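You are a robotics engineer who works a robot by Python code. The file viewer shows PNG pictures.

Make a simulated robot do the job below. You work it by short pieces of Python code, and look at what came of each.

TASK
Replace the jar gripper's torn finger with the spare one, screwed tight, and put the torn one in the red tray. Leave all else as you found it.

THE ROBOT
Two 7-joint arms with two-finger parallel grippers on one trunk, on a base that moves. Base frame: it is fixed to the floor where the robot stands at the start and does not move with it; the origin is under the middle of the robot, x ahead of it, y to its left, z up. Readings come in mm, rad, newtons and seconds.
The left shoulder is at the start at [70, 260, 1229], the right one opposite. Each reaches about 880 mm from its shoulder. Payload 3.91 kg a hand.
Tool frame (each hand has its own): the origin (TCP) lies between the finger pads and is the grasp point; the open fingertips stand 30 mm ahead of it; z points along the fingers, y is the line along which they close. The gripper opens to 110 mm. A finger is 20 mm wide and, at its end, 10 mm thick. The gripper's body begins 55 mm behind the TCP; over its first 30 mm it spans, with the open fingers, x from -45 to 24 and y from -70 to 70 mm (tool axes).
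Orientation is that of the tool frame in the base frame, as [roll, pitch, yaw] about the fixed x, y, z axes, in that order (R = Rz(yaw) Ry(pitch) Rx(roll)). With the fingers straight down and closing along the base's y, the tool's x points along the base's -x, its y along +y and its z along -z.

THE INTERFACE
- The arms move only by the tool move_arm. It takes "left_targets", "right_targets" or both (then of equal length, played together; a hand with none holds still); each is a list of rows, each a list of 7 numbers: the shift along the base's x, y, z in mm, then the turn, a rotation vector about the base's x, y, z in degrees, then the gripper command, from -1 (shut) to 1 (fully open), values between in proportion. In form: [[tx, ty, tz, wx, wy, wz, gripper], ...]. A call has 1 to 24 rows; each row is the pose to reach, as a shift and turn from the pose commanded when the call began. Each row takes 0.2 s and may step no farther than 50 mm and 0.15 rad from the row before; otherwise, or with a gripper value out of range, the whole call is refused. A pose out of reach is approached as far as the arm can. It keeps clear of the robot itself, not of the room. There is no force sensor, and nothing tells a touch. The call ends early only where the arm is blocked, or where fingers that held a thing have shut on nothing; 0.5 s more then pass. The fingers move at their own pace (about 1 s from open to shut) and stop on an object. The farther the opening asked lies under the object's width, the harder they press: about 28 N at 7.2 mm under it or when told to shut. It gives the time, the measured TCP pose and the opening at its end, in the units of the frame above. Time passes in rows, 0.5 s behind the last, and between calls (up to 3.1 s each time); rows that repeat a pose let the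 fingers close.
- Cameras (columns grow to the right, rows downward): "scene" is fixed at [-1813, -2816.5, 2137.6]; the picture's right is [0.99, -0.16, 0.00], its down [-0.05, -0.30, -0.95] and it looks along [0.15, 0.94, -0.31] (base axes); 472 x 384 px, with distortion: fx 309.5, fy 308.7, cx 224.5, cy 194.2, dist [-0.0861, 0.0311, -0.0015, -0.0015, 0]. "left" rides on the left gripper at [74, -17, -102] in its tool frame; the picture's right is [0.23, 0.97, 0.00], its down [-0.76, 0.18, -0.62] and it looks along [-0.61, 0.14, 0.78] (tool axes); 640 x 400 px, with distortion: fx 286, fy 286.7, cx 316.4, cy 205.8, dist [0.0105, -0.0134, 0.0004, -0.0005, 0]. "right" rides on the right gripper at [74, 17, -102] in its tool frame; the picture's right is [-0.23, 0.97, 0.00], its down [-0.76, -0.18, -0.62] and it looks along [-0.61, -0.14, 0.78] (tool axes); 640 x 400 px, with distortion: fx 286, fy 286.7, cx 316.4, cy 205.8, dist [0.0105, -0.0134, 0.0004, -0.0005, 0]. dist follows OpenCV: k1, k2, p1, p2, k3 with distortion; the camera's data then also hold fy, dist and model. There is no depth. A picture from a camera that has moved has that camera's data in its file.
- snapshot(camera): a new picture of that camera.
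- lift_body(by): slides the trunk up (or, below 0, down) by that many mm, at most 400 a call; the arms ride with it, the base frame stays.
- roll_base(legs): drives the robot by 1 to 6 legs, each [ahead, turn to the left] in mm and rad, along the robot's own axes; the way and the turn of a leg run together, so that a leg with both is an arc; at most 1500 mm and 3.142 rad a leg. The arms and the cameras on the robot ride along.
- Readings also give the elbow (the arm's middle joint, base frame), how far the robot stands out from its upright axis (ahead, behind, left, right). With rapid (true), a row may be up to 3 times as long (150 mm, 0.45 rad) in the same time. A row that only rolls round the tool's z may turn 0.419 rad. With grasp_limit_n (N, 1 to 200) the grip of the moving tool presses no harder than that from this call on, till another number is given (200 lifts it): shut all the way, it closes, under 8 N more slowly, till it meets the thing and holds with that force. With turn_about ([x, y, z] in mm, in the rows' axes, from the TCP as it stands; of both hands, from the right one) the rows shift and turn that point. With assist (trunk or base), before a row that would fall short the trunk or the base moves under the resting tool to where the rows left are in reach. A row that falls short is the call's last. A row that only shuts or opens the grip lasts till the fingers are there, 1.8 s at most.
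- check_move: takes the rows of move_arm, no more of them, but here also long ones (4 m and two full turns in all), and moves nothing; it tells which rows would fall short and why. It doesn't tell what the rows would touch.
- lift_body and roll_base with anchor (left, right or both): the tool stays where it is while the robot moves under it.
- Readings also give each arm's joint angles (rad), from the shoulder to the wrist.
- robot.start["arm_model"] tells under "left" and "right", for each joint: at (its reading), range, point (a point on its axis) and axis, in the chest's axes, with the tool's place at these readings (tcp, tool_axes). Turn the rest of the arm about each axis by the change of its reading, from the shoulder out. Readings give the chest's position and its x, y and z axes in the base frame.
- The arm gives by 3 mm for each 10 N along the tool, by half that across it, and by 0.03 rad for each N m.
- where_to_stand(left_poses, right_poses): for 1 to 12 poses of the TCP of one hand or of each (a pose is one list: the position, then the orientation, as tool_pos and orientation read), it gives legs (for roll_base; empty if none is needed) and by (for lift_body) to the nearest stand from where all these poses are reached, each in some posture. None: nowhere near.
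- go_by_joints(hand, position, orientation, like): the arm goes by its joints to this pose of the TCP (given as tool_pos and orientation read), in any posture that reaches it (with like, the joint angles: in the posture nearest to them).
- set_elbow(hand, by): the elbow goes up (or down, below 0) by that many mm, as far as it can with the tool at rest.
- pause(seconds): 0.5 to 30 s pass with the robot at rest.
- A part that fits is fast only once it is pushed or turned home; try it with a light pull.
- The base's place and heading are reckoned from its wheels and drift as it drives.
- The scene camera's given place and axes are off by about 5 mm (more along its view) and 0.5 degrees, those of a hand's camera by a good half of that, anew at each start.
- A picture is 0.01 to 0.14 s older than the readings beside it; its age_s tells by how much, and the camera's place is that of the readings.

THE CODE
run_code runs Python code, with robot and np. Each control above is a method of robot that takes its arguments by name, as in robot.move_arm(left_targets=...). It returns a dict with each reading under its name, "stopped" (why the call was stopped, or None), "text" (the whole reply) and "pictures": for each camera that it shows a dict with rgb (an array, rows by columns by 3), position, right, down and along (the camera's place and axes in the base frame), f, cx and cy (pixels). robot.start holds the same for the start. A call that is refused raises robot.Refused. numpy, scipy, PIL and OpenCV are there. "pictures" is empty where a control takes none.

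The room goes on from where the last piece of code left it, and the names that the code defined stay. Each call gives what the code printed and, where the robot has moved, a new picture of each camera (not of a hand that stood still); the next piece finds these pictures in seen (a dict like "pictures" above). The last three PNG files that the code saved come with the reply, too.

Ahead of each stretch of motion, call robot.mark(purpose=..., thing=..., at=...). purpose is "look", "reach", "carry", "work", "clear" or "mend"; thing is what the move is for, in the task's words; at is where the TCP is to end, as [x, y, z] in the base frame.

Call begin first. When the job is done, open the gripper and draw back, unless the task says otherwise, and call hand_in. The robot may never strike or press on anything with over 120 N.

Request:
begin()

```text
The code runs in /workdir/runs/start0.
time_s: 0.0
left_tool_pos: [579.0, 258.0, 1209.8]
left_orientation: [3.141, 0.0, -3.141]
left_opening: 110.1
left_joint angles: [2.293, 0.351, -2.162, 1.342, -1.459, 0.717, 2.396]
left_elbow: [352.3, 368.1, 1454.9]
right_tool_pos: [369.4, -114.9, 1137.4]
right_orientation: [-3.141, 0.0, -3.14]
right_opening: 110.1
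right_joint angles: [2.054, 0.34, -1.463, 2.281, -1.459, 0.518, -2.716]
right_elbow: [393.9, -357.9, 1401.5]
trunk travel left (down, up): [-739.0, 201.0]
robot x, y, heading: [-0.4, -1.0, -0.002]
stands out: [632.0, 284.0, 449.0, 426.0]
chest position: [0.7, 0.5, 1228.8]
chest axes: [[1.0, 0.0, -0.0002], [0.0, 1.0, 0.0], [0.0002, 0.0, 1.0]]
at 0 s; pictures: scene, right, left
```

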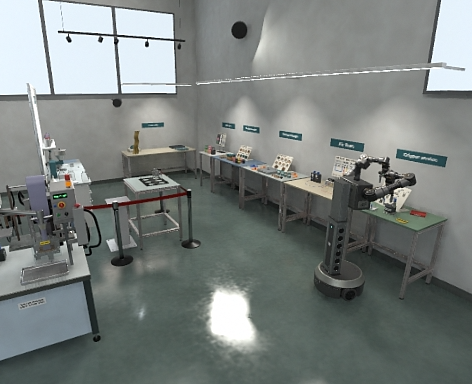

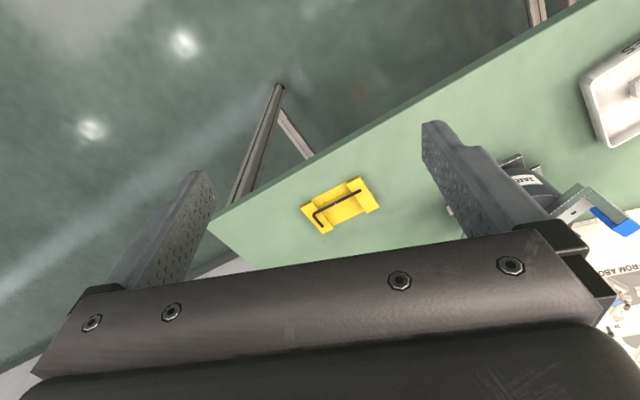

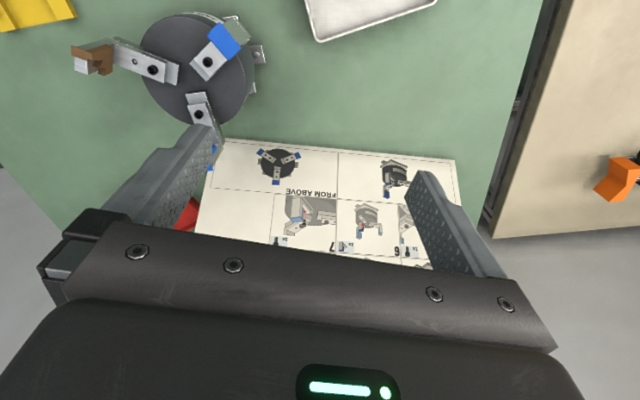

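```python
from PIL import Image
import cv2
print(robot.start.keys())
print(robot.start['text'])
for k,p in robot.start['pictures'].items():
    print(k,{a:b for a,b in p.items() if a!='rgb'})
print(robot.start['arm_model'])
P=robot.start['pictures']
Image.fromarray(P['scene']['rgb'][130:310,290:472]).resize((182*6,180*6),Image.LANCZOS).save('s.png')
Image.fromarray(P['left']['rgb']).resize((1600,1000),Image.LANCZOS).save('l.png')
Image.fromarray(P['right']['rgb']).resize((1600,1000),Image.LANCZOS).save('r.png')
```

```text
dict_keys(['stopped', 'text', 'time_s', 'left_tool_pos', 'left_orientation', 'left_opening', 'left_joint angles', 'left_elbow', 'right_tool_pos', 'right_orientation', 'right_opening', 'right_joint angles', 'right_elbow', 'trunk travel left (down, up)', 'robot x, y, heading', 'stands out', 'chest position', 'chest axes', 'pictures', 'arm_model'])
time_s: 0.0
left_tool_pos: [579.0, 258.0, 1209.8]
left_orientation: [3.141, 0.0, -3.141]
left_opening: 110.1
left_joint angles: [2.293, 0.351, -2.162, 1.342, -1.459, 0.717, 2.396]
left_elbow: [352.3, 368.1, 1454.9]
right_tool_pos: [369.4, -114.9, 1137.4]
right_orientation: [-3.141, 0.0, -3.14]
right_opening: 110.1
right_joint angles: [2.054, 0.34, -1.463, 2.281, -1.459, 0.518, -2.716]
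right_elbow: [393.9, -357.9, 1401.5]
trunk travel left (down, up): [-739.0, 201.0]
robot x, y, heading: [-0.4, -1.0, -0.002]
stands out: [632.0, 284.0, 449.0, 426.0]
chest position: [0.7, 0.5, 1228.8]
chest axes: [[1.0, 0.0, -0.0002], [0.0, 1.0, 0.0], [0.0002, 0.0, 1.0]]
scene {'position': array([-1813. , -2816.5,  2137.6]), 'right': array([ 0.987 , -0.1606,  0.    ]), 'down': array([-0.0496, -0.3046, -0.9512]), 'along': array([ 0.1528,  0.9388, -0.3086]), 'f': 309.5, 'cx': 224.5, 'cy': 194.2, 'fy': 308.7, 'dist': array([-0.0861,  0.0311, -0.0015, -0.0015,  0.    ]), 'model': 'radial', 'age_s': 0.04}
right {'position': array([ 296.6,  -96.5, 1240. ]), 'right': array([ 2.273e-01,  9.738e-01, -3.000e-04]), 'down': array([ 0.7612, -0.1775,  0.6237]), 'along': array([ 0.6073, -0.142 , -0.7816]), 'f': 286.0, 'cx': 316.4, 'cy': 205.8, 'fy': 286.7, 'dist': array([ 0.0105, -0.0134,  0.0004, -0.0005,  0.    ]), 'model': 'radial', 'age_s': 0.05}
left {'position': array([ 503.1,  240.2, 1313.1]), 'right': array([-2.277e-01,  9.738e-01, -7.000e-04]), 'down': array([0.7623, 0.1786, 0.6221]), 'along': array([ 0.6059,  0.1411, -0.7829]), 'f': 286.0, 'cx': 316.4, 'cy': 205.8, 'fy': 286.7, 'dist': array([ 0.0105, -0.0134,  0.0004, -0.0005,  0.    ]), 'model': 'radial', 'age_s': 0.049}
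{'left': {'at': [2.29424, 0.35011, -2.16299, 1.34233, -1.45997, 0.71785, 2.39686], 'range': [[-1.15192, 2.96706], [-0.40143, 2.56563], [-2.56563, 2.56563], [0.03491, 2.51327], [-1.46608, 1.46608], [-2.00713, 2.00713], [-3.00197, 3.00197]], 'point': [[69.8, 187.7, 0.1], [69.8, 260.1, 0.1], [149.7, 299.0, 70.7], [354.2, 365.7, 228.3], [540.1, 223.4, 229.4], [577.6, 257.9, 171.0], [577.7, 257.9, 116.0]], 'axis': [[0.0, -1.0, 0.0], [-0.6621, 0.0, 0.7494], [-0.704, -0.3429, -0.622], [0.4059, 0.5244, -0.7485], [-0.5537, -0.5105, -0.6579], [-0.6777, 0.7353, -0.0002], [-0.0003, 0.0, 1.0]], 'slides': [False, False, False, False, False, False, False], 'tcp': [577.7, 257.9, -19.0], 'tool_axes': [[-1.0, 0.0001, -0.0003], [0.0001, 1.0, 0.0], [0.0003, 0.0, -1.0]]}, 'right': {'at': [2.05408, 0.34016, -1.46224, 2.28115, -1.45997, 0.51801, -2.71608], 'range': [[-1.15192, 2.96706], [-0.40143, 2.56563], [-2.56563, 2.56563], [0.03491, 2.51327], [-1.46608, 1.46608], [-2.00713, 2.00713], [-3.00197, 3.00197]], 'point': [[69.8, -187.8, 0.1], [69.8, -260.2, 0.1], [164.5, -298.1, 49.8], [393.2, -357.4, 173.7], [334.2, -130.9, 166.7], [369.2, -115.1, 99.4], [369.2, -115.1, 44.4]], 'axis': [[0.0, -1.0, 0.0], [0.4649, 0.0, -0.8854], [0.8347, -0.3336, 0.4382], [-0.4941, -0.1022, 0.8634], [0.7914, 0.3582, 0.4954], [-0.4124, 0.911, 0.0], [0.0002, 0.0001, -1.0]], 'slides': [False, False, False, False, False, False, False], 'tcp': [369.2, -115.0, -90.6], 'tool_axes': [[-1.0, 0.0005, -0.0002], [0.0005, 1.0, 0.0001], [0.0002, 0.0001, -1.0]]}}
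at 0 s; pictures: s.png, l.png, r.png
```

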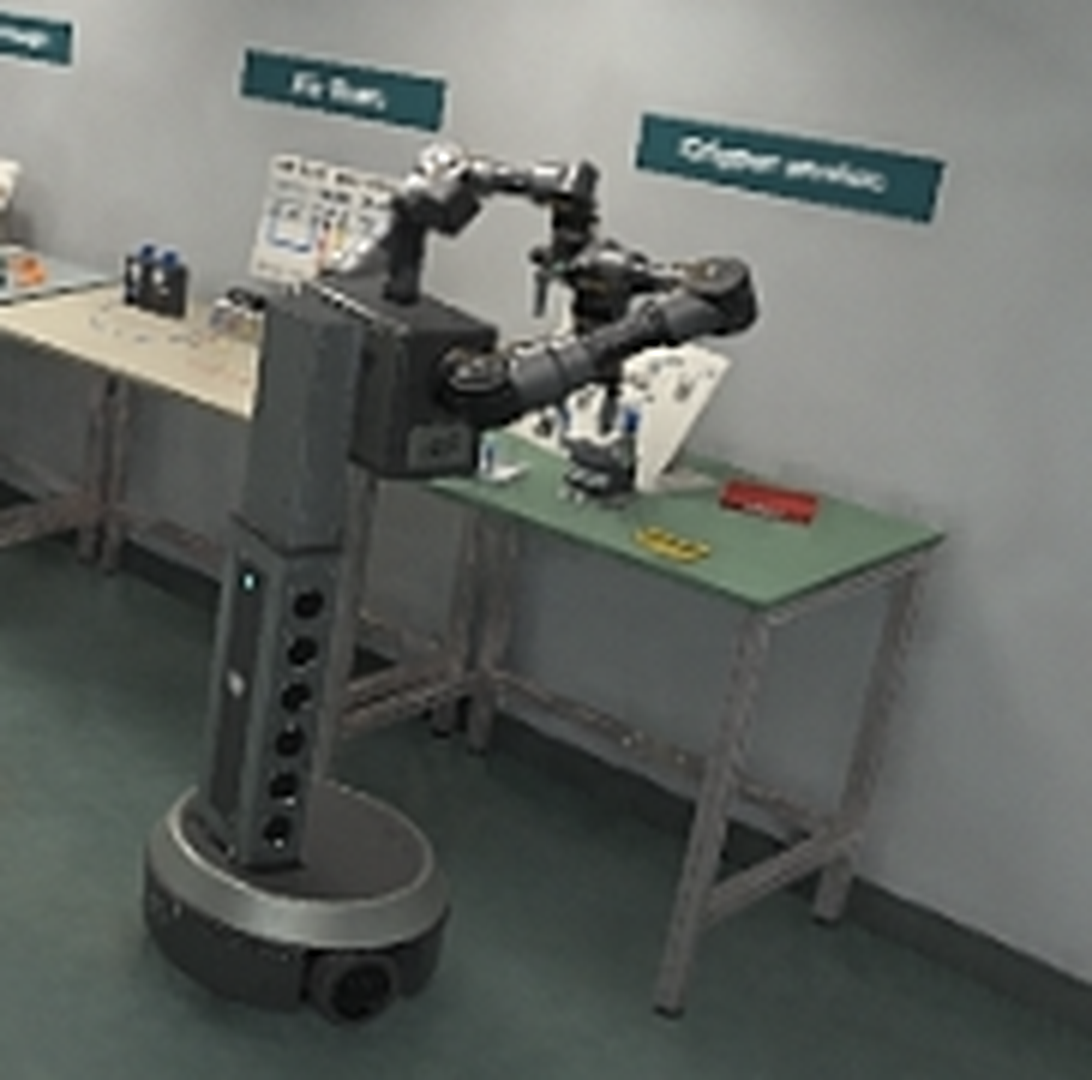

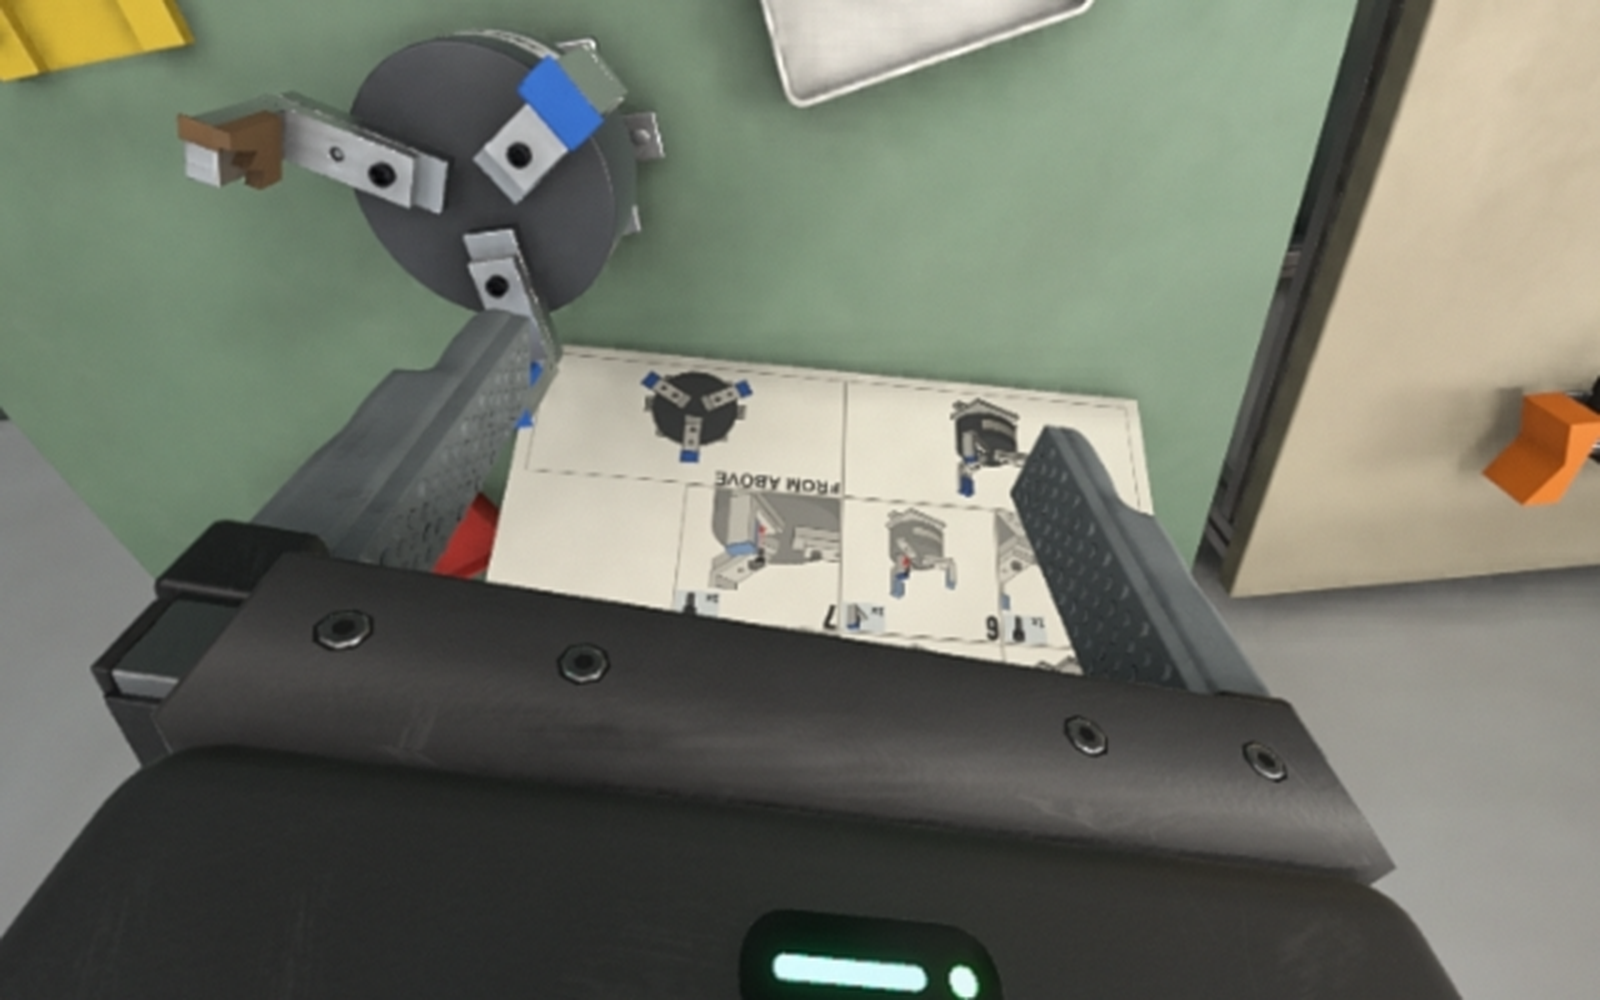

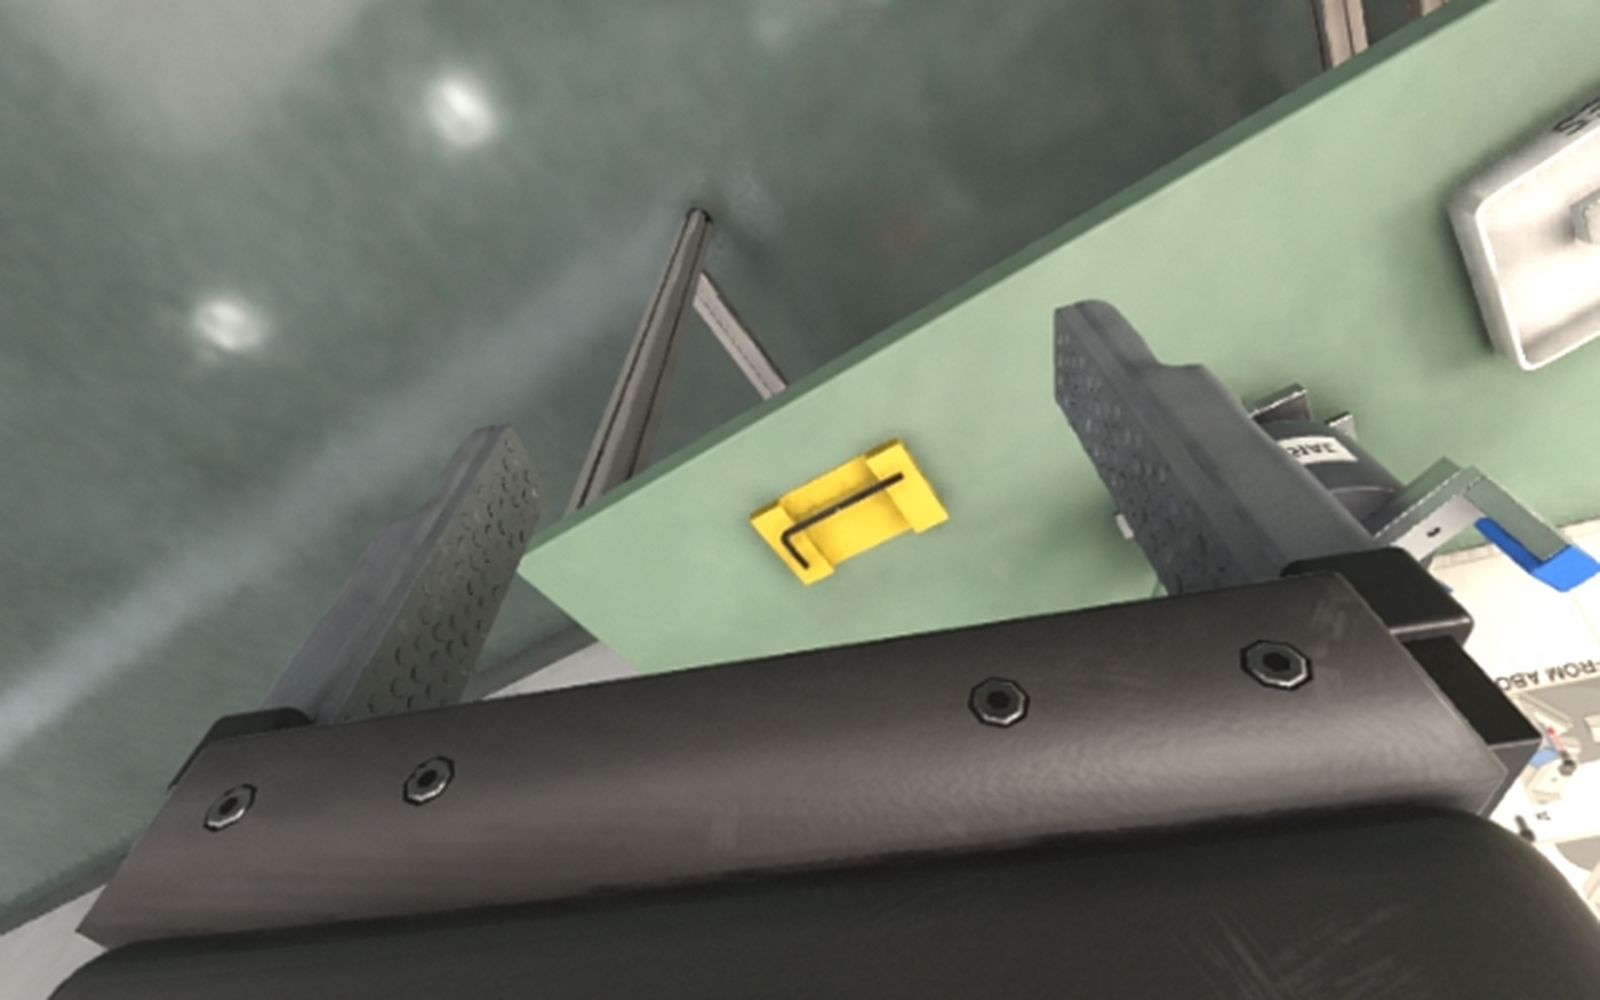

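```python
from scipy.spatial.transform import Rotation as Rot
np.set_printoptions(precision=2,suppress=True,linewidth=150)
def Kmat(p): return np.array([[p['f'],0,p['cx']],[0,p.get('fy',p['f']),p['cy']],[0,0,1.]])
def Rcam(p): return np.array([p['right'],p['down'],p['along']]).T
def ray(p,u,v):
    n=cv2.undistortPoints(np.array([[[u,v]]],float),Kmat(p),np.array(p['dist'],float))[0,0]
    d=Rcam(p)@np.array([n[0],n[1],1.]); return np.array(p['position'],float),d/np.linalg.norm(d)
def proj(p,X):
    X=np.atleast_2d(np.array(X,float)); c=(X-p['position'])@Rcam(p)
    uv,_=cv2.projectPoints(c,np.zeros(3),np.zeros(3),Kmat(p),np.array(p['dist'],float)); return uv[:,0,:].squeeze()
def onz(p,u,v,z):
    o,d=ray(p,u,v); return o+d*(z-o[2])/d[2]
def tri(*obs):
    A=np.zeros((3,3));b=np.zeros(3);rs=[]
    for p,u,v in obs:
        o,d=ray(p,u,v);M=np.eye(3)-np.outer(d,d);A+=M;b+=M@o;rs.append((o,M))
    X=np.linalg.solve(A,b); return X,[round(float(np.linalg.norm(M@(X-o))),2) for o,M in rs]
def crop(p,x0,y0,x1,y1,name,s=None,grid=True,gamma=1.0,pts=None):
    from PIL import ImageDraw
    rgb=p['rgb'] if isinstance(p,dict) else p
    if s is None: s=max(1,int(min(1400/(x1-x0),1100/(y1-y0))))
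    a=rgb[y0:y1,x0:x1]
    if gamma!=1: a=(255*(a/255.)**gamma).astype(np.uint8)
    im=Image.fromarray(a).resize((a.shape[1]*s,a.shape[0]*s),Image.BICUBIC); d=ImageDraw.Draw(im)
    if grid:
        st=10 if s>=6 else (20 if s>=3 else 50)
        for x in range((x0+st-1)//st*st,x1,st):
            X=(x-x0+.5)*s; d.line([(X,0),(X,8)],fill=(255,0,0)); d.text((X+2,8),str(x),fill=(255,0,0))
            for y in range((y0+st-1)//st*st,y1,st):
                Y=(y-y0+.5)*s; d.ellipse([X-1,Y-1,X+1,Y+1],fill=(255,0,0))
        for y in range((y0+st-1)//st*st,y1,st):
            Y=(y-y0+.5)*s; d.line([(0,Y),(8,Y)],fill=(255,0,0)); d.text((10,Y-5),str(y),fill=(255,0,0))
    if pts is not None:
        for u,v in np.atleast_2d(pts):
            X=(u-x0+.5)*s;Y=(v-y0+.5)*s; d.ellipse([X-2,Y-2,X+2,Y+2],fill=(0,255,255))
    im.save(name)
P0=robot.start['pictures']
crop(P0['left'],60,0,280,150,'a.png')
crop(P0['right'],480,30,640,260,'b.png')
crop(P0['right'],280,160,400,250,'c.png')
```

```text
at 0 s; pictures: a.png, b.png, c.png
```

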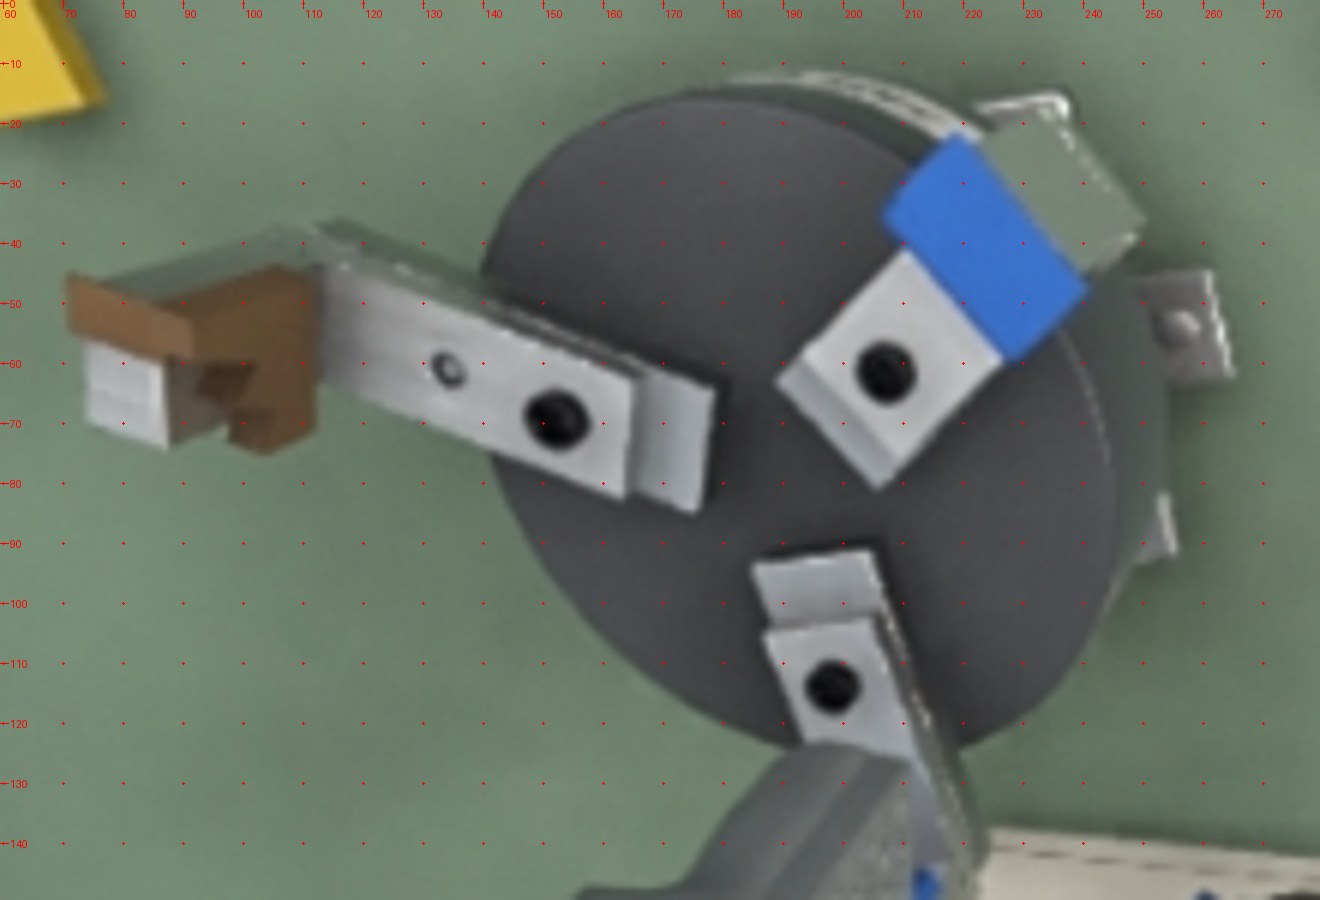

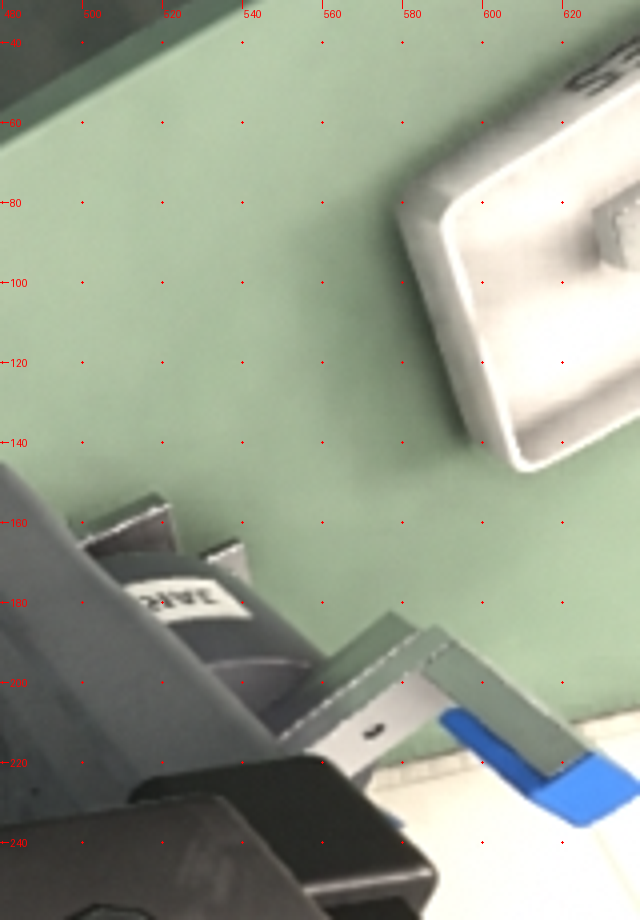

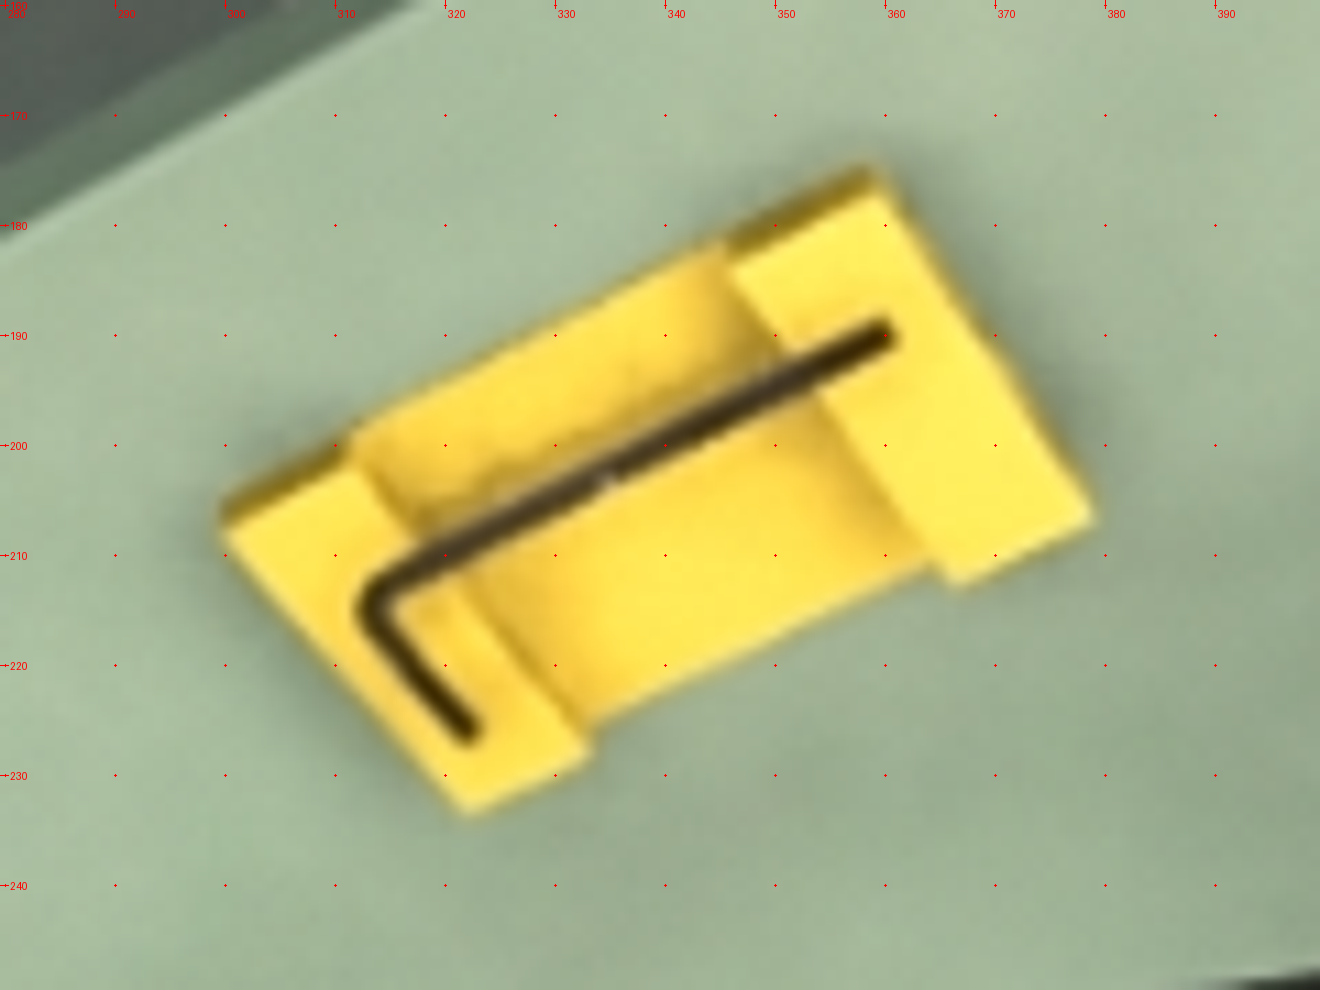

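```python
L,Rr,S=P0['left'],P0['right'],P0['scene']
print('tray corner',tri((L,319.5,41),(Rr,610,146)))
print('yellow',tri((L,73,17),(Rr,379,207)))
print('blue top',tri((L,219,22),(Rr,612,228)),tri((L,207,35),(Rr,612,228)))
print('table corner',tri((Rr,208,227),(S,290+762/6,130+606/6)))
for z in (880,900,920):
  print(z,[onz(Rr,*uv,z) for uv in [(208,227),(541,30),(255,268)]],[onz(L,*uv,z) for uv in [(543,0),(478,230),(0,165),(65,232),(224,138),(455,160)]])
  print('scene',[onz(S,290+u/6,130+v/6,z) for u,v in [(762,606),(945,538),(725,510),(815,522),(500,480),(600,505)]])
crop(L,180,130,470,280,'a.png')
Image.open('a.png').rotate(180).save('a.png')
```

```text
tray corner (array([565.89, 259.06, 879.84]), [0.25, 0.25])
yellow (array([613.51, -62.79, 866.2 ]), [0.12, 0.12])
blue top (array([ 557.23,  160.42, 1021.58]), [7.29, 7.29]) (array([ 562.9 ,  155.89, 1023.83]), [0.3, 0.3])
table corner (array([ 596.65, -372.76,  837.86]), [12.96, 12.96])
880 [array([ 579.25, -352.73,  880.  ]), array([394.66, 130.66, 880.  ]), array([ 699.52, -313.26,  880.  ])] [array([458.33, 517.44, 880.  ]), array([823.98, 658.34, 880.  ]), array([ 875.68, -241.27,  880.  ]), array([1025.38, -176.02,  880.  ]), array([735.71, 139.96, 880.  ]), array([686.61, 526.81, 880.  ])]
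scene [array([ 494.06, -465.18,  880.  ]), array([1051.81, -273.25,  880.  ]), array([744.18, -77.1 , 880.  ]), array([ 870.22, -161.06,  880.  ]), array([414.43, 142.18, 880.  ]), array([523.4 , -10.93, 880.  ])]
900 [array([ 563.55, -338.5 ,  900.  ]), array([389.21, 118.04, 900.  ]), array([ 677.14, -301.22,  900.  ])] [array([460.4 , 504.63, 900.  ]), array([809.16, 639.03, 900.  ]), array([ 858.48, -219.04,  900.  ]), array([1001.27, -156.8 ,  900.  ]), array([724.97, 144.59, 900.  ]), array([678.13, 513.58, 900.  ])]
scene [array([ 457.37, -502.58,  900.  ]), array([1006.25, -313.7 ,  900.  ]), array([ 703.51, -120.67,  900.  ]), array([ 827.55, -203.29,  900.  ]), array([379.01,  95.12, 900.  ]), array([486.24, -55.55, 900.  ])]
920 [array([ 547.85, -324.26,  920.  ]), array([383.76, 105.42, 920.  ]), array([ 654.75, -289.17,  920.  ])] [array([462.47, 491.83, 920.  ]), array([794.34, 619.72, 920.  ]), array([ 841.27, -196.8 ,  920.  ]), array([ 977.15, -137.58,  920.  ]), array([714.23, 149.22, 920.  ]), array([669.66, 500.34, 920.  ])]
scene [array([ 420.68, -539.97,  920.  ]), array([ 960.69, -354.15,  920.  ]), array([ 662.84, -164.23,  920.  ]), array([ 784.88, -245.52,  920.  ]), array([343.59,  48.07, 920.  ]), array([ 449.08, -100.17,  920.  ])]
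at 0 s; pictures: a.png
```

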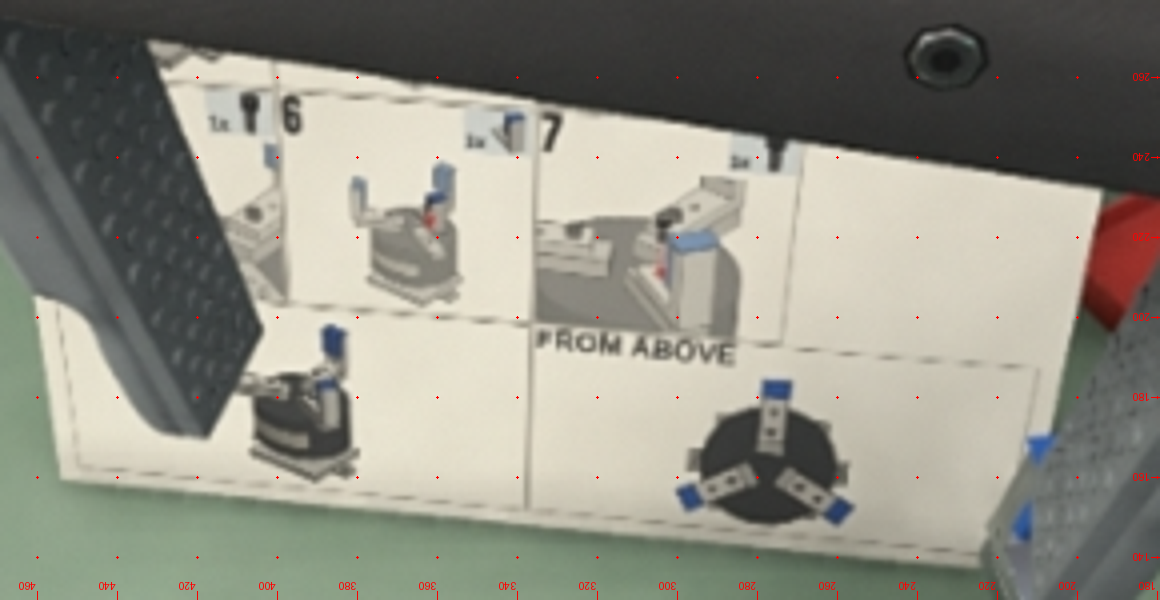

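```python
from scipy.optimize import least_squares
AM=robot.start['arm_model']
def fk(h,q,full=False):
    m=AM[h];R=np.eye(3);t=np.zeros(3);pts=[];axs=[]
    for i in range(7):
        a=np.array(m['axis'][i]);a=a/np.linalg.norm(a);p=np.array(m['point'][i])
        pts.append(R@p+t);axs.append(R@a)
        th=q[i]-m['at'][i];Kx=np.array([[0,-a[2],a[1]],[a[2],0,-a[0]],[-a[1],a[0],0]])
        Ri=np.eye(3)+np.sin(th)*Kx+(1-np.cos(th))*Kx@Kx
        t=R@(p-Ri@p)+t;R=R@Ri
    X=R@np.array(m['tcp'])+t;Rt=R@np.array(m['tool_axes']).T
    return (X,Rt,np.array(pts),np.array(axs)) if full else (X,Rt)
def ik(h,X,Rt,q0,w=0.5):
    lo,hi=np.array(AM[h]['range']).T
    q0=np.clip(q0,lo+.03,hi-.03)
    def f(q):
        x,r=fk(h,q);return np.r_[x-X,200*Rot.from_matrix(r@Rt.T).as_rotvec(),w*(q-q0)]
    def J(q):
        x,r,p,a=fk(h,q,True);return np.vstack([np.cross(a,x-p).T,200*a.T,w*np.eye(7)])
    s=least_squares(f,q0,J,bounds=(lo+.02,hi-.02),max_nfev=60);return s.x,np.linalg.norm(s.fun[:6])
for h in('left','right'):
    print(fk(h,robot.start[h+'_joint angles'])[0])
    X,Rt,p,a=fk(h,np.zeros(7),True);print(X);print(p);print(a)
for z in (950,960,970):
    print(z,[onz(L,*uv,z) for uv in [(152,69.3),(207,61.5),(198,114),(134,61)]])
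print([onz(Rr,*uv,869) for uv in [(360.5,189.5),(312,214),(322.5,226.5)]])
print([onz(L,*uv,880) for uv in [(319.5,41),(436,2)]],onz(Rr,591,83,880))
print('red',[onz(S,290+u/6,130+v/6,850) for u,v in [(762,606),(945,538),(722,512),(813,524),(488,478)]], onz(L,193,197,885))
```

```text
[578.02 257.88 -19.4 ]
[  69.85  260.05 -877.81]
[[  69.8   187.7     0.1 ]
 [  69.8   260.1     0.1 ]
 [  69.83  260.07 -113.4 ]
 [ 100.83  260.01 -378.25]
 [  69.87  259.98 -610.3 ]
 [  69.93  260.01 -687.81]
 [  69.88  260.06 -742.81]]
[[ 0. -1.  0.]
 [ 1.  0.  0.]
 [-0.  0.  1.]
 [-0. -1.  0.]
 [ 1. -0.  0.]
 [-0. -1.  0.]
 [-0.  0.  1.]]
[ 369.13 -114.88  -90.78]
[  69.96 -260.09 -877.92]
[[  69.8  -187.8     0.1 ]
 [  69.8  -260.2     0.1 ]
 [  69.8  -260.25 -113.37]
 [ 100.89 -260.27 -378.33]
 [  69.95 -260.21 -610.44]
 [  69.94 -260.17 -687.92]
 [  69.96 -260.17 -742.92]]
[[ 0. -1.  0.]
 [-1.  0. -0.]
 [ 0.  0. -1.]
 [-0. -1. -0.]
 [-1. -0. -0.]
 [ 0. -1.  0.]
 [ 0. -0. -1.]]
950 [array([629.06,  71.07, 950.  ]), array([605.8 , 134.05, 950.  ]), array([671.9 , 122.49, 950.  ]), array([624.36,  51.78, 950.  ])]
960 [array([625.59,  75.73, 960.  ]), array([602.97, 136.97, 960.  ]), array([667.25, 125.73, 960.  ]), array([621.02,  56.97, 960.  ])]
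970 [array([622.12,  80.39, 970.  ]), array([600.14, 139.9 , 970.  ]), array([662.6 , 128.97, 970.  ]), array([617.68,  62.16, 970.  ])]
[array([568.6 , -88.21, 869.  ]), array([ 600.48, -175.22,  869.  ]), array([ 632.6 , -164.01,  869.  ])]
[array([566.08, 258.92, 880.  ]), array([491.96, 389.21, 880.  ])] [467.38 203.59 880.  ]
red [array([ 549.09, -409.09,  850.  ]), array([1120.15, -212.59,  850.  ]), array([791.79, -19.75, 850.  ]), array([ 922.57, -105.71,  850.  ]), array([450.3 , 227.16, 850.  ])] [866.49  88.73 885.  ]
at 0 s; pictures: none, as the robot has not moved
```

```python
def Rz(d): return Rot.from_euler('z',d,degrees=True).as_matrix()
def ez(d): return np.array([np.cos(np.radians(d)),np.sin(np.radians(d)),0])
def Rdown(xaz): return Rz(xaz)@np.diag([1.,-1,-1])
def Rhor(psi,ysign):
    z=ez(psi);y=np.array([0,0,ysign*1.]);return np.array([np.cross(y,z),y,z]).T
Sx=np.array([626,76,965.])
poses=[('right','keyA',[585,-133,890],Rdown(-70)),('right','keyB',[585,-133,890],Rdown(110)),
('right','torn',[616,28,1020],Rdown(78)),('right','red',[840,-30,930],Rdown(100)),('right','spare',[470,320,930],Rdown(-70)),
('left','screw',[626,76,990],Rdown(150)),('left','screwup',[626,76,1100],Rdown(150))]
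for ph in (-25,5,35): poses.append(('right','A%d'%ph,Sx+[0,0,30]+45*ez(ph)-22*ez(ph+90),Rhor(ph+90,1)))
for ph in (90,135,180): poses.append(('right','B%d'%ph,Sx+[0,0,30]+45*ez(ph)-22*ez(ph-90),Rhor(ph-90,-1)))
rng=np.random.default_rng(0)
def best(h,X,Rt,n=10):
    lo,hi=np.array(AM[h]['range']).T;out=[]
    for i in range(n):
        q,e=ik(h,X,Rt,rng.uniform(lo,hi)*.7+.15*(lo+hi),w=.2)
        if e<1: out.append((min((q-lo).min(),(hi-q).min()),q))
    return max(out,key=lambda a:a[0]) if out else None
for bx,by,hd,tz in [(139,12,10,1229),(139,12,10,1310),(150,0,0,1280)]:
    print(bx,by,hd,tz)
    for h,n,X,Rt in poses:
        b=best(h,Rz(-hd)@(np.array(X)-[bx,by,tz]),Rz(-hd)@Rt)
        print('  ',h,n,None if b is None else (round(b[0],2),b[1],fk(h,b[1],True)[2][3].round()))
```

```text
139 12 10 1229
   right keyA (np.float64(0.32), array([ 1.8 ,  0.48, -2.24,  2.17, -0.99, -0.13,  1.4 ]), array([ 412., -414.,   59.]))
   right keyB (np.float64(0.02), array([ 1.47,  0.6 , -1.72,  2.15, -1.45, -0.18, -1.77]), array([ 396., -450.,  -39.]))
   right torn (np.float64(0.02), array([ 1.79,  0.19, -1.68,  1.83, -1.45,  0.19, -1.11]), array([ 439., -300.,   80.]))
   right red (np.float64(0.19), array([ 1.62, -0.03, -2.15,  0.57, -1.28,  0.51, -2.48]), array([ 448., -222.,    2.]))
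   right spare None
   left screw (np.float64(0.2), array([ 1.83, -0.07, -1.87,  1.55, -1.26,  0.26,  2.5 ]), array([435., 203.,  86.]))
   left screwup (np.float64(0.02), array([ 1.98, -0.06, -1.7 ,  1.5 , -1.45,  0.42,  2.43]), array([416., 208., 146.]))
   right A-25 (np.float64(0.47), array([ 0.19,  0.21, -0.14,  2.04, -0.87, -0.25,  2.2 ]), array([ 170., -334., -359.]))
   right A5 (np.float64(0.66), array([ 0.67,  0.53, -0.73,  1.65, -0.74,  0.42,  2.34]), array([ 297., -434., -250.]))
   right A35 (np.float64(0.14), array([ 1.15,  0.26, -1.17,  0.88, -1.33,  1.08,  1.74]), array([ 415., -330., -141.]))
   right B90 (np.float64(0.03), array([ 0.03, -0.37, -1.02,  1.84,  1.19, -0.06, -2.19]), array([  95.,  -97., -342.]))
   right B135 (np.float64(0.26), array([ 0.42,  0.38, -1.38,  2.25,  0.84, -0.6 , -1.51]), array([ 222., -373., -329.]))
   right B180 (np.float64(0.49), array([ 0.31,  0.4 , -0.35,  2.02, -0.96,  0.09, -0.81]), array([ 204., -397., -328.]))
139 12 10 1310
   right keyA (np.float64(0.03), array([ 1.21,  0.6 , -1.63,  1.98, -1.44, -0.38,  1.19]), array([ 378., -448., -118.]))
   right keyB (np.float64(0.11), array([ 1.28,  0.59, -1.74,  1.99, -1.36, -0.36, -1.94]), array([ 385., -446., -101.]))
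   right torn (np.float64(0.37), array([ 1.82,  0.12, -2.04,  1.83, -1.09,  0.13, -1.08]), array([ 441., -278.,   79.]))
   right red (np.float64(0.25), array([ 0.89, -0.11, -0.02,  0.86, -0.32, -1.75,  1.99]), array([ 380., -217., -214.]))
   right spare None
   left screw (np.float64(0.18), array([ 1.62, -0.08, -1.86,  1.47, -1.29,  0.08,  2.43]), array([445., 200.,  10.]))
   left screwup (np.float64(0.02), array([ 1.79, -0.05, -1.69,  1.52, -1.45,  0.22,  2.45]), array([438., 209.,  77.]))
   right A-25 (np.float64(0.66), array([ 0.14,  0.34, -0.37,  1.85, -0.57, -0.04,  2.04]), array([ 150., -376., -353.]))
   right A5 (np.float64(0.78), array([ 0.68,  0.54, -0.96,  1.47, -0.56,  0.57,  2.22]), array([ 296., -432., -252.]))
   right A35 (np.float64(0.69), array([ 1.14,  0.31, -1.68,  0.94, -0.37,  1.31,  2.31]), array([ 405., -345., -157.]))
   right B90 (np.float64(0.11), array([ 0.03, -0.29, -1.04,  1.61,  1.22,  0.01, -1.9 ]), array([  97., -126., -354.]))
   right B135 (np.float64(0.49), array([ 0.43,  0.42, -1.53,  2.03,  0.89, -0.38, -1.33]), array([ 219., -386., -326.]))
   right B180 (np.float64(0.66), array([ 0.45,  0.64, -0.96,  1.85, -0.38,  0.3 , -0.89]), array([ 226., -466., -279.]))
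150 0 0 1280
   right keyA (np.float64(0.38), array([ 1.64,  0.24, -2.19,  1.93, -0.98, -0.13,  1.28]), array([ 444., -325.,    9.]))
   right keyB (np.float64(0.16), array([ 1.43,  0.34, -1.85,  1.9 , -1.31, -0.23, -1.94]), array([ 432., -357.,  -59.]))
   right torn (np.float64(0.27), array([ 1.92, -0.13, -2.05,  1.67, -1.01,  0.29, -1.14]), array([ 424., -184.,  112.]))
   right red (np.float64(0.04), array([ 1.11, -0.36, -0.17,  0.43,  0.4 , -1.57,  1.4 ]), array([ 399., -121., -128.]))
   right spare None
   left screw (np.float64(0.29), array([ 1.83,  0.14, -2.06,  1.83, -1.07,  0.14,  2.71]), array([439., 284.,  83.]))
   left screwup (np.float64(0.02), array([ 1.86,  0.21, -1.68,  1.84, -1.45,  0.26,  2.67]), array([431., 309., 105.]))
   right A-25 (np.float64(0.7), array([ 0.45,  0.39, -0.87,  1.82, -0.3 , -0.06,  2.2 ]), array([ 243., -381., -316.]))
   right A5 (np.float64(0.7), array([ 0.78,  0.3 , -0.96,  1.35, -0.75,  0.53,  2.17]), array([ 342., -348., -250.]))
   right A35 (np.float64(0.38), array([ 1.22, -0.02, -1.72,  0.65, -0.63,  1.45,  2.15]), array([ 423., -222., -135.]))
   right B90 (np.float64(0.05), array([ 0.2 , -0.35, -1.36,  1.49,  1.41, -0.18, -1.84]), array([ 147., -103., -337.]))
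   right B135 (np.float64(0.51), array([ 0.47,  0.27, -1.5 ,  2.  ,  0.7 , -0.46, -1.32]), array([ 241., -331., -331.]))
   right B180 (np.float64(0.72), array([ 0.53,  0.41, -0.91,  1.79, -0.62,  0.23, -0.9 ]), array([ 268., -388., -297.]))
at 0 s; pictures: none, as the robot has not moved
```

```python
from scipy.spatial.transform import Slerp
def eulR(e): return Rot.from_euler('xyz',e).as_matrix()
def Reul(R): return Rot.from_matrix(R).as_euler('xyz')
def pose(r,h): return np.array(r[h+'_tool_pos'],float),eulR(r[h+'_orientation'])
X,Rt=pose(robot.start,'right')
for d in (35,45,50,55):
    print(d,proj(Rr,X+Rt@np.array([-d,34,21])),proj(Rr,X+Rt@np.array([-d,0,21])))
r=robot.snapshot(camera='left');print(r['text']);print(r.keys())
p=r['pictures']['left'];print(p['position'],np.abs(p['rgb'].astype(float)-L['rgb']).mean())
for h in ('left','right'):
    X,Rt=pose(robot.start,h);p=P0[h];print(h,Rt.T@(p['position']-X));print((Rt.T@Rcam(p)).T.round(4).tolist())
# finger outline in tool frame
X,Rt=pose(robot.start,'right')
for uv in [(424,124),(431,121),(441,120),(447,124),(464,146),(480,146),(505,172),(548,218)]:
    o,d=ray(Rr,*uv);o=Rt.T@(o-X);d=Rt.T@d;print(uv,o+d*(10-o[0])/d[0])
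```

```text
35 [387.56 209.64] [327.97 220.12]
45 [388.91 222.66] [331.4  232.39]
50 [389.55 228.82] [333.02 238.21]
55 [390.16 234.76] [334.58 243.83]
taken
dict_keys(['stopped', 'text', 'taken', 'pictures'])
[ 503.1  240.2 1313.1] 2.8374505208333334
left [  75.91  -17.69 -103.31]
[[0.2271, 0.9739, 0.0013], [-0.7624, 0.1785, -0.622], [-0.606, 0.1403, 0.783]]
right [  72.77   18.46 -102.61]
[[-0.2289, 0.9734, -0.0003], [-0.7609, -0.1791, -0.6236], [-0.6071, -0.1425, 0.7817]]
(424, 124) [10.   54.64 23.86]
(431, 121) [10.   58.22 25.35]
(441, 120) [10.   62.31 24.2 ]
(447, 124) [10.   63.22 19.15]
(464, 146) [10.   62.41 -1.6 ]
(480, 146) [10.   67.34 -3.83]
(505, 172) [ 10.    67.3  -22.28]
(548, 218) [ 10.    67.04 -45.13]
at 0 s; pictures: none, as the robot has not moved
```

```python
robot.mark(purpose='reach',thing='hex key and jar gripper on the bench',at=[514,-115,1197])
r=robot.lift_body(by=60);print(r['stopped'])
r=robot.roll_base(legs=[[145,0]]);print(r['text'])
last=r
```

```text
None
time_s: 3.3
left_tool_pos: [722.6, 258.2, 1268.7]
left_orientation: [3.141, 0.0, 3.14]
left_opening: 110.1
left_joint angles: [2.293, 0.349, -2.164, 1.342, -1.459, 0.719, 2.396]
left_elbow: [499.6, 362.5, 1518.9]
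right_tool_pos: [514.8, -115.1, 1197.6]
right_orientation: [-3.141, 0.0, 3.141]
right_opening: 110.1
right_joint angles: [2.054, 0.339, -1.463, 2.279, -1.461, 0.518, -2.716]
right_elbow: [538.8, -356.7, 1461.7]
trunk travel left (down, up): [-798.0, 142.0]
robot x, y, heading: [145.0, 0.4, -0.003]
stands out: [633.0, 284.0, 449.0, 426.0]
chest position: [144.2, 0.1, 1289.6]
chest axes: [[1.0, -0.0011, -0.0003], [0.0011, 1.0, -0.0001], [0.0003, 0.0001, 1.0]]
at 3 s; pictures: scene, right, left
```

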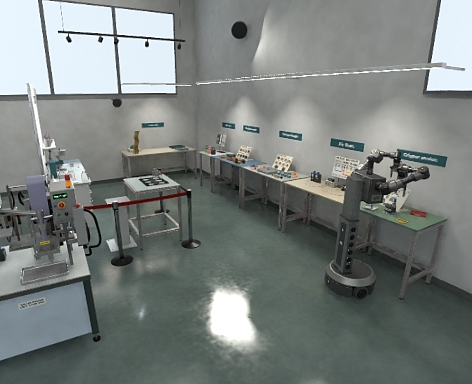

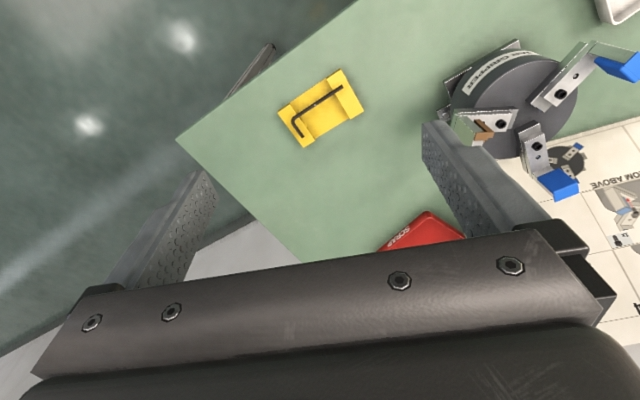

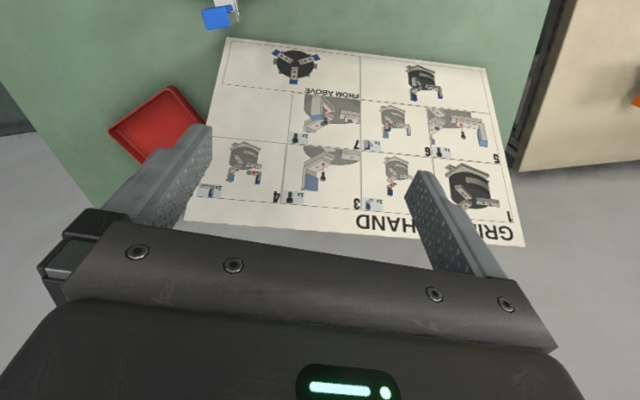

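```python
def avg(cam,n=8):
    ps=[robot.snapshot(camera=cam)['pictures'][cam] for i in range(n)]
    p=dict(ps[-1]);p['f32']=np.mean([q['rgb'].astype(np.float32) for q in ps],0);p['rgb']=p['f32'].round().astype(np.uint8);return p
L1=avg('left');R1=avg('right')
for h,p in (('left',L1),('right',R1)):
    X,Rt=pose(last,h);print(h,p['position'],seen[h]['position'],Rt.T@(p['position']-X));print((Rt.T@Rcam(p)).T.round(4).tolist())
crop(L1,100,0,540,260,'a.png',s=3);crop(L1,180,80,530,250,'c.png',s=4,grid=False);Image.open('c.png').rotate(180).save('c.png')
crop(R1,420,20,640,210,'b.png',s=6)
```

```text
left [ 648.   240.9 1371.6] [ 648.   240.9 1371.6] [  74.57  -17.36 -102.91]
[[0.2291, 0.9734, 0.001], [-0.7624, 0.18, -0.6216], [-0.6053, 0.1417, 0.7833]]
right [ 440.4  -97.3 1299.9] [ 440.4  -97.3 1299.9] [  74.41   17.7  -102.31]
[[-0.2264, 0.974, -0.0001], [-0.7617, -0.1771, -0.6232], [-0.607, -0.141, 0.7821]]
at 3 s; pictures: a.png, c.png, b.png
```

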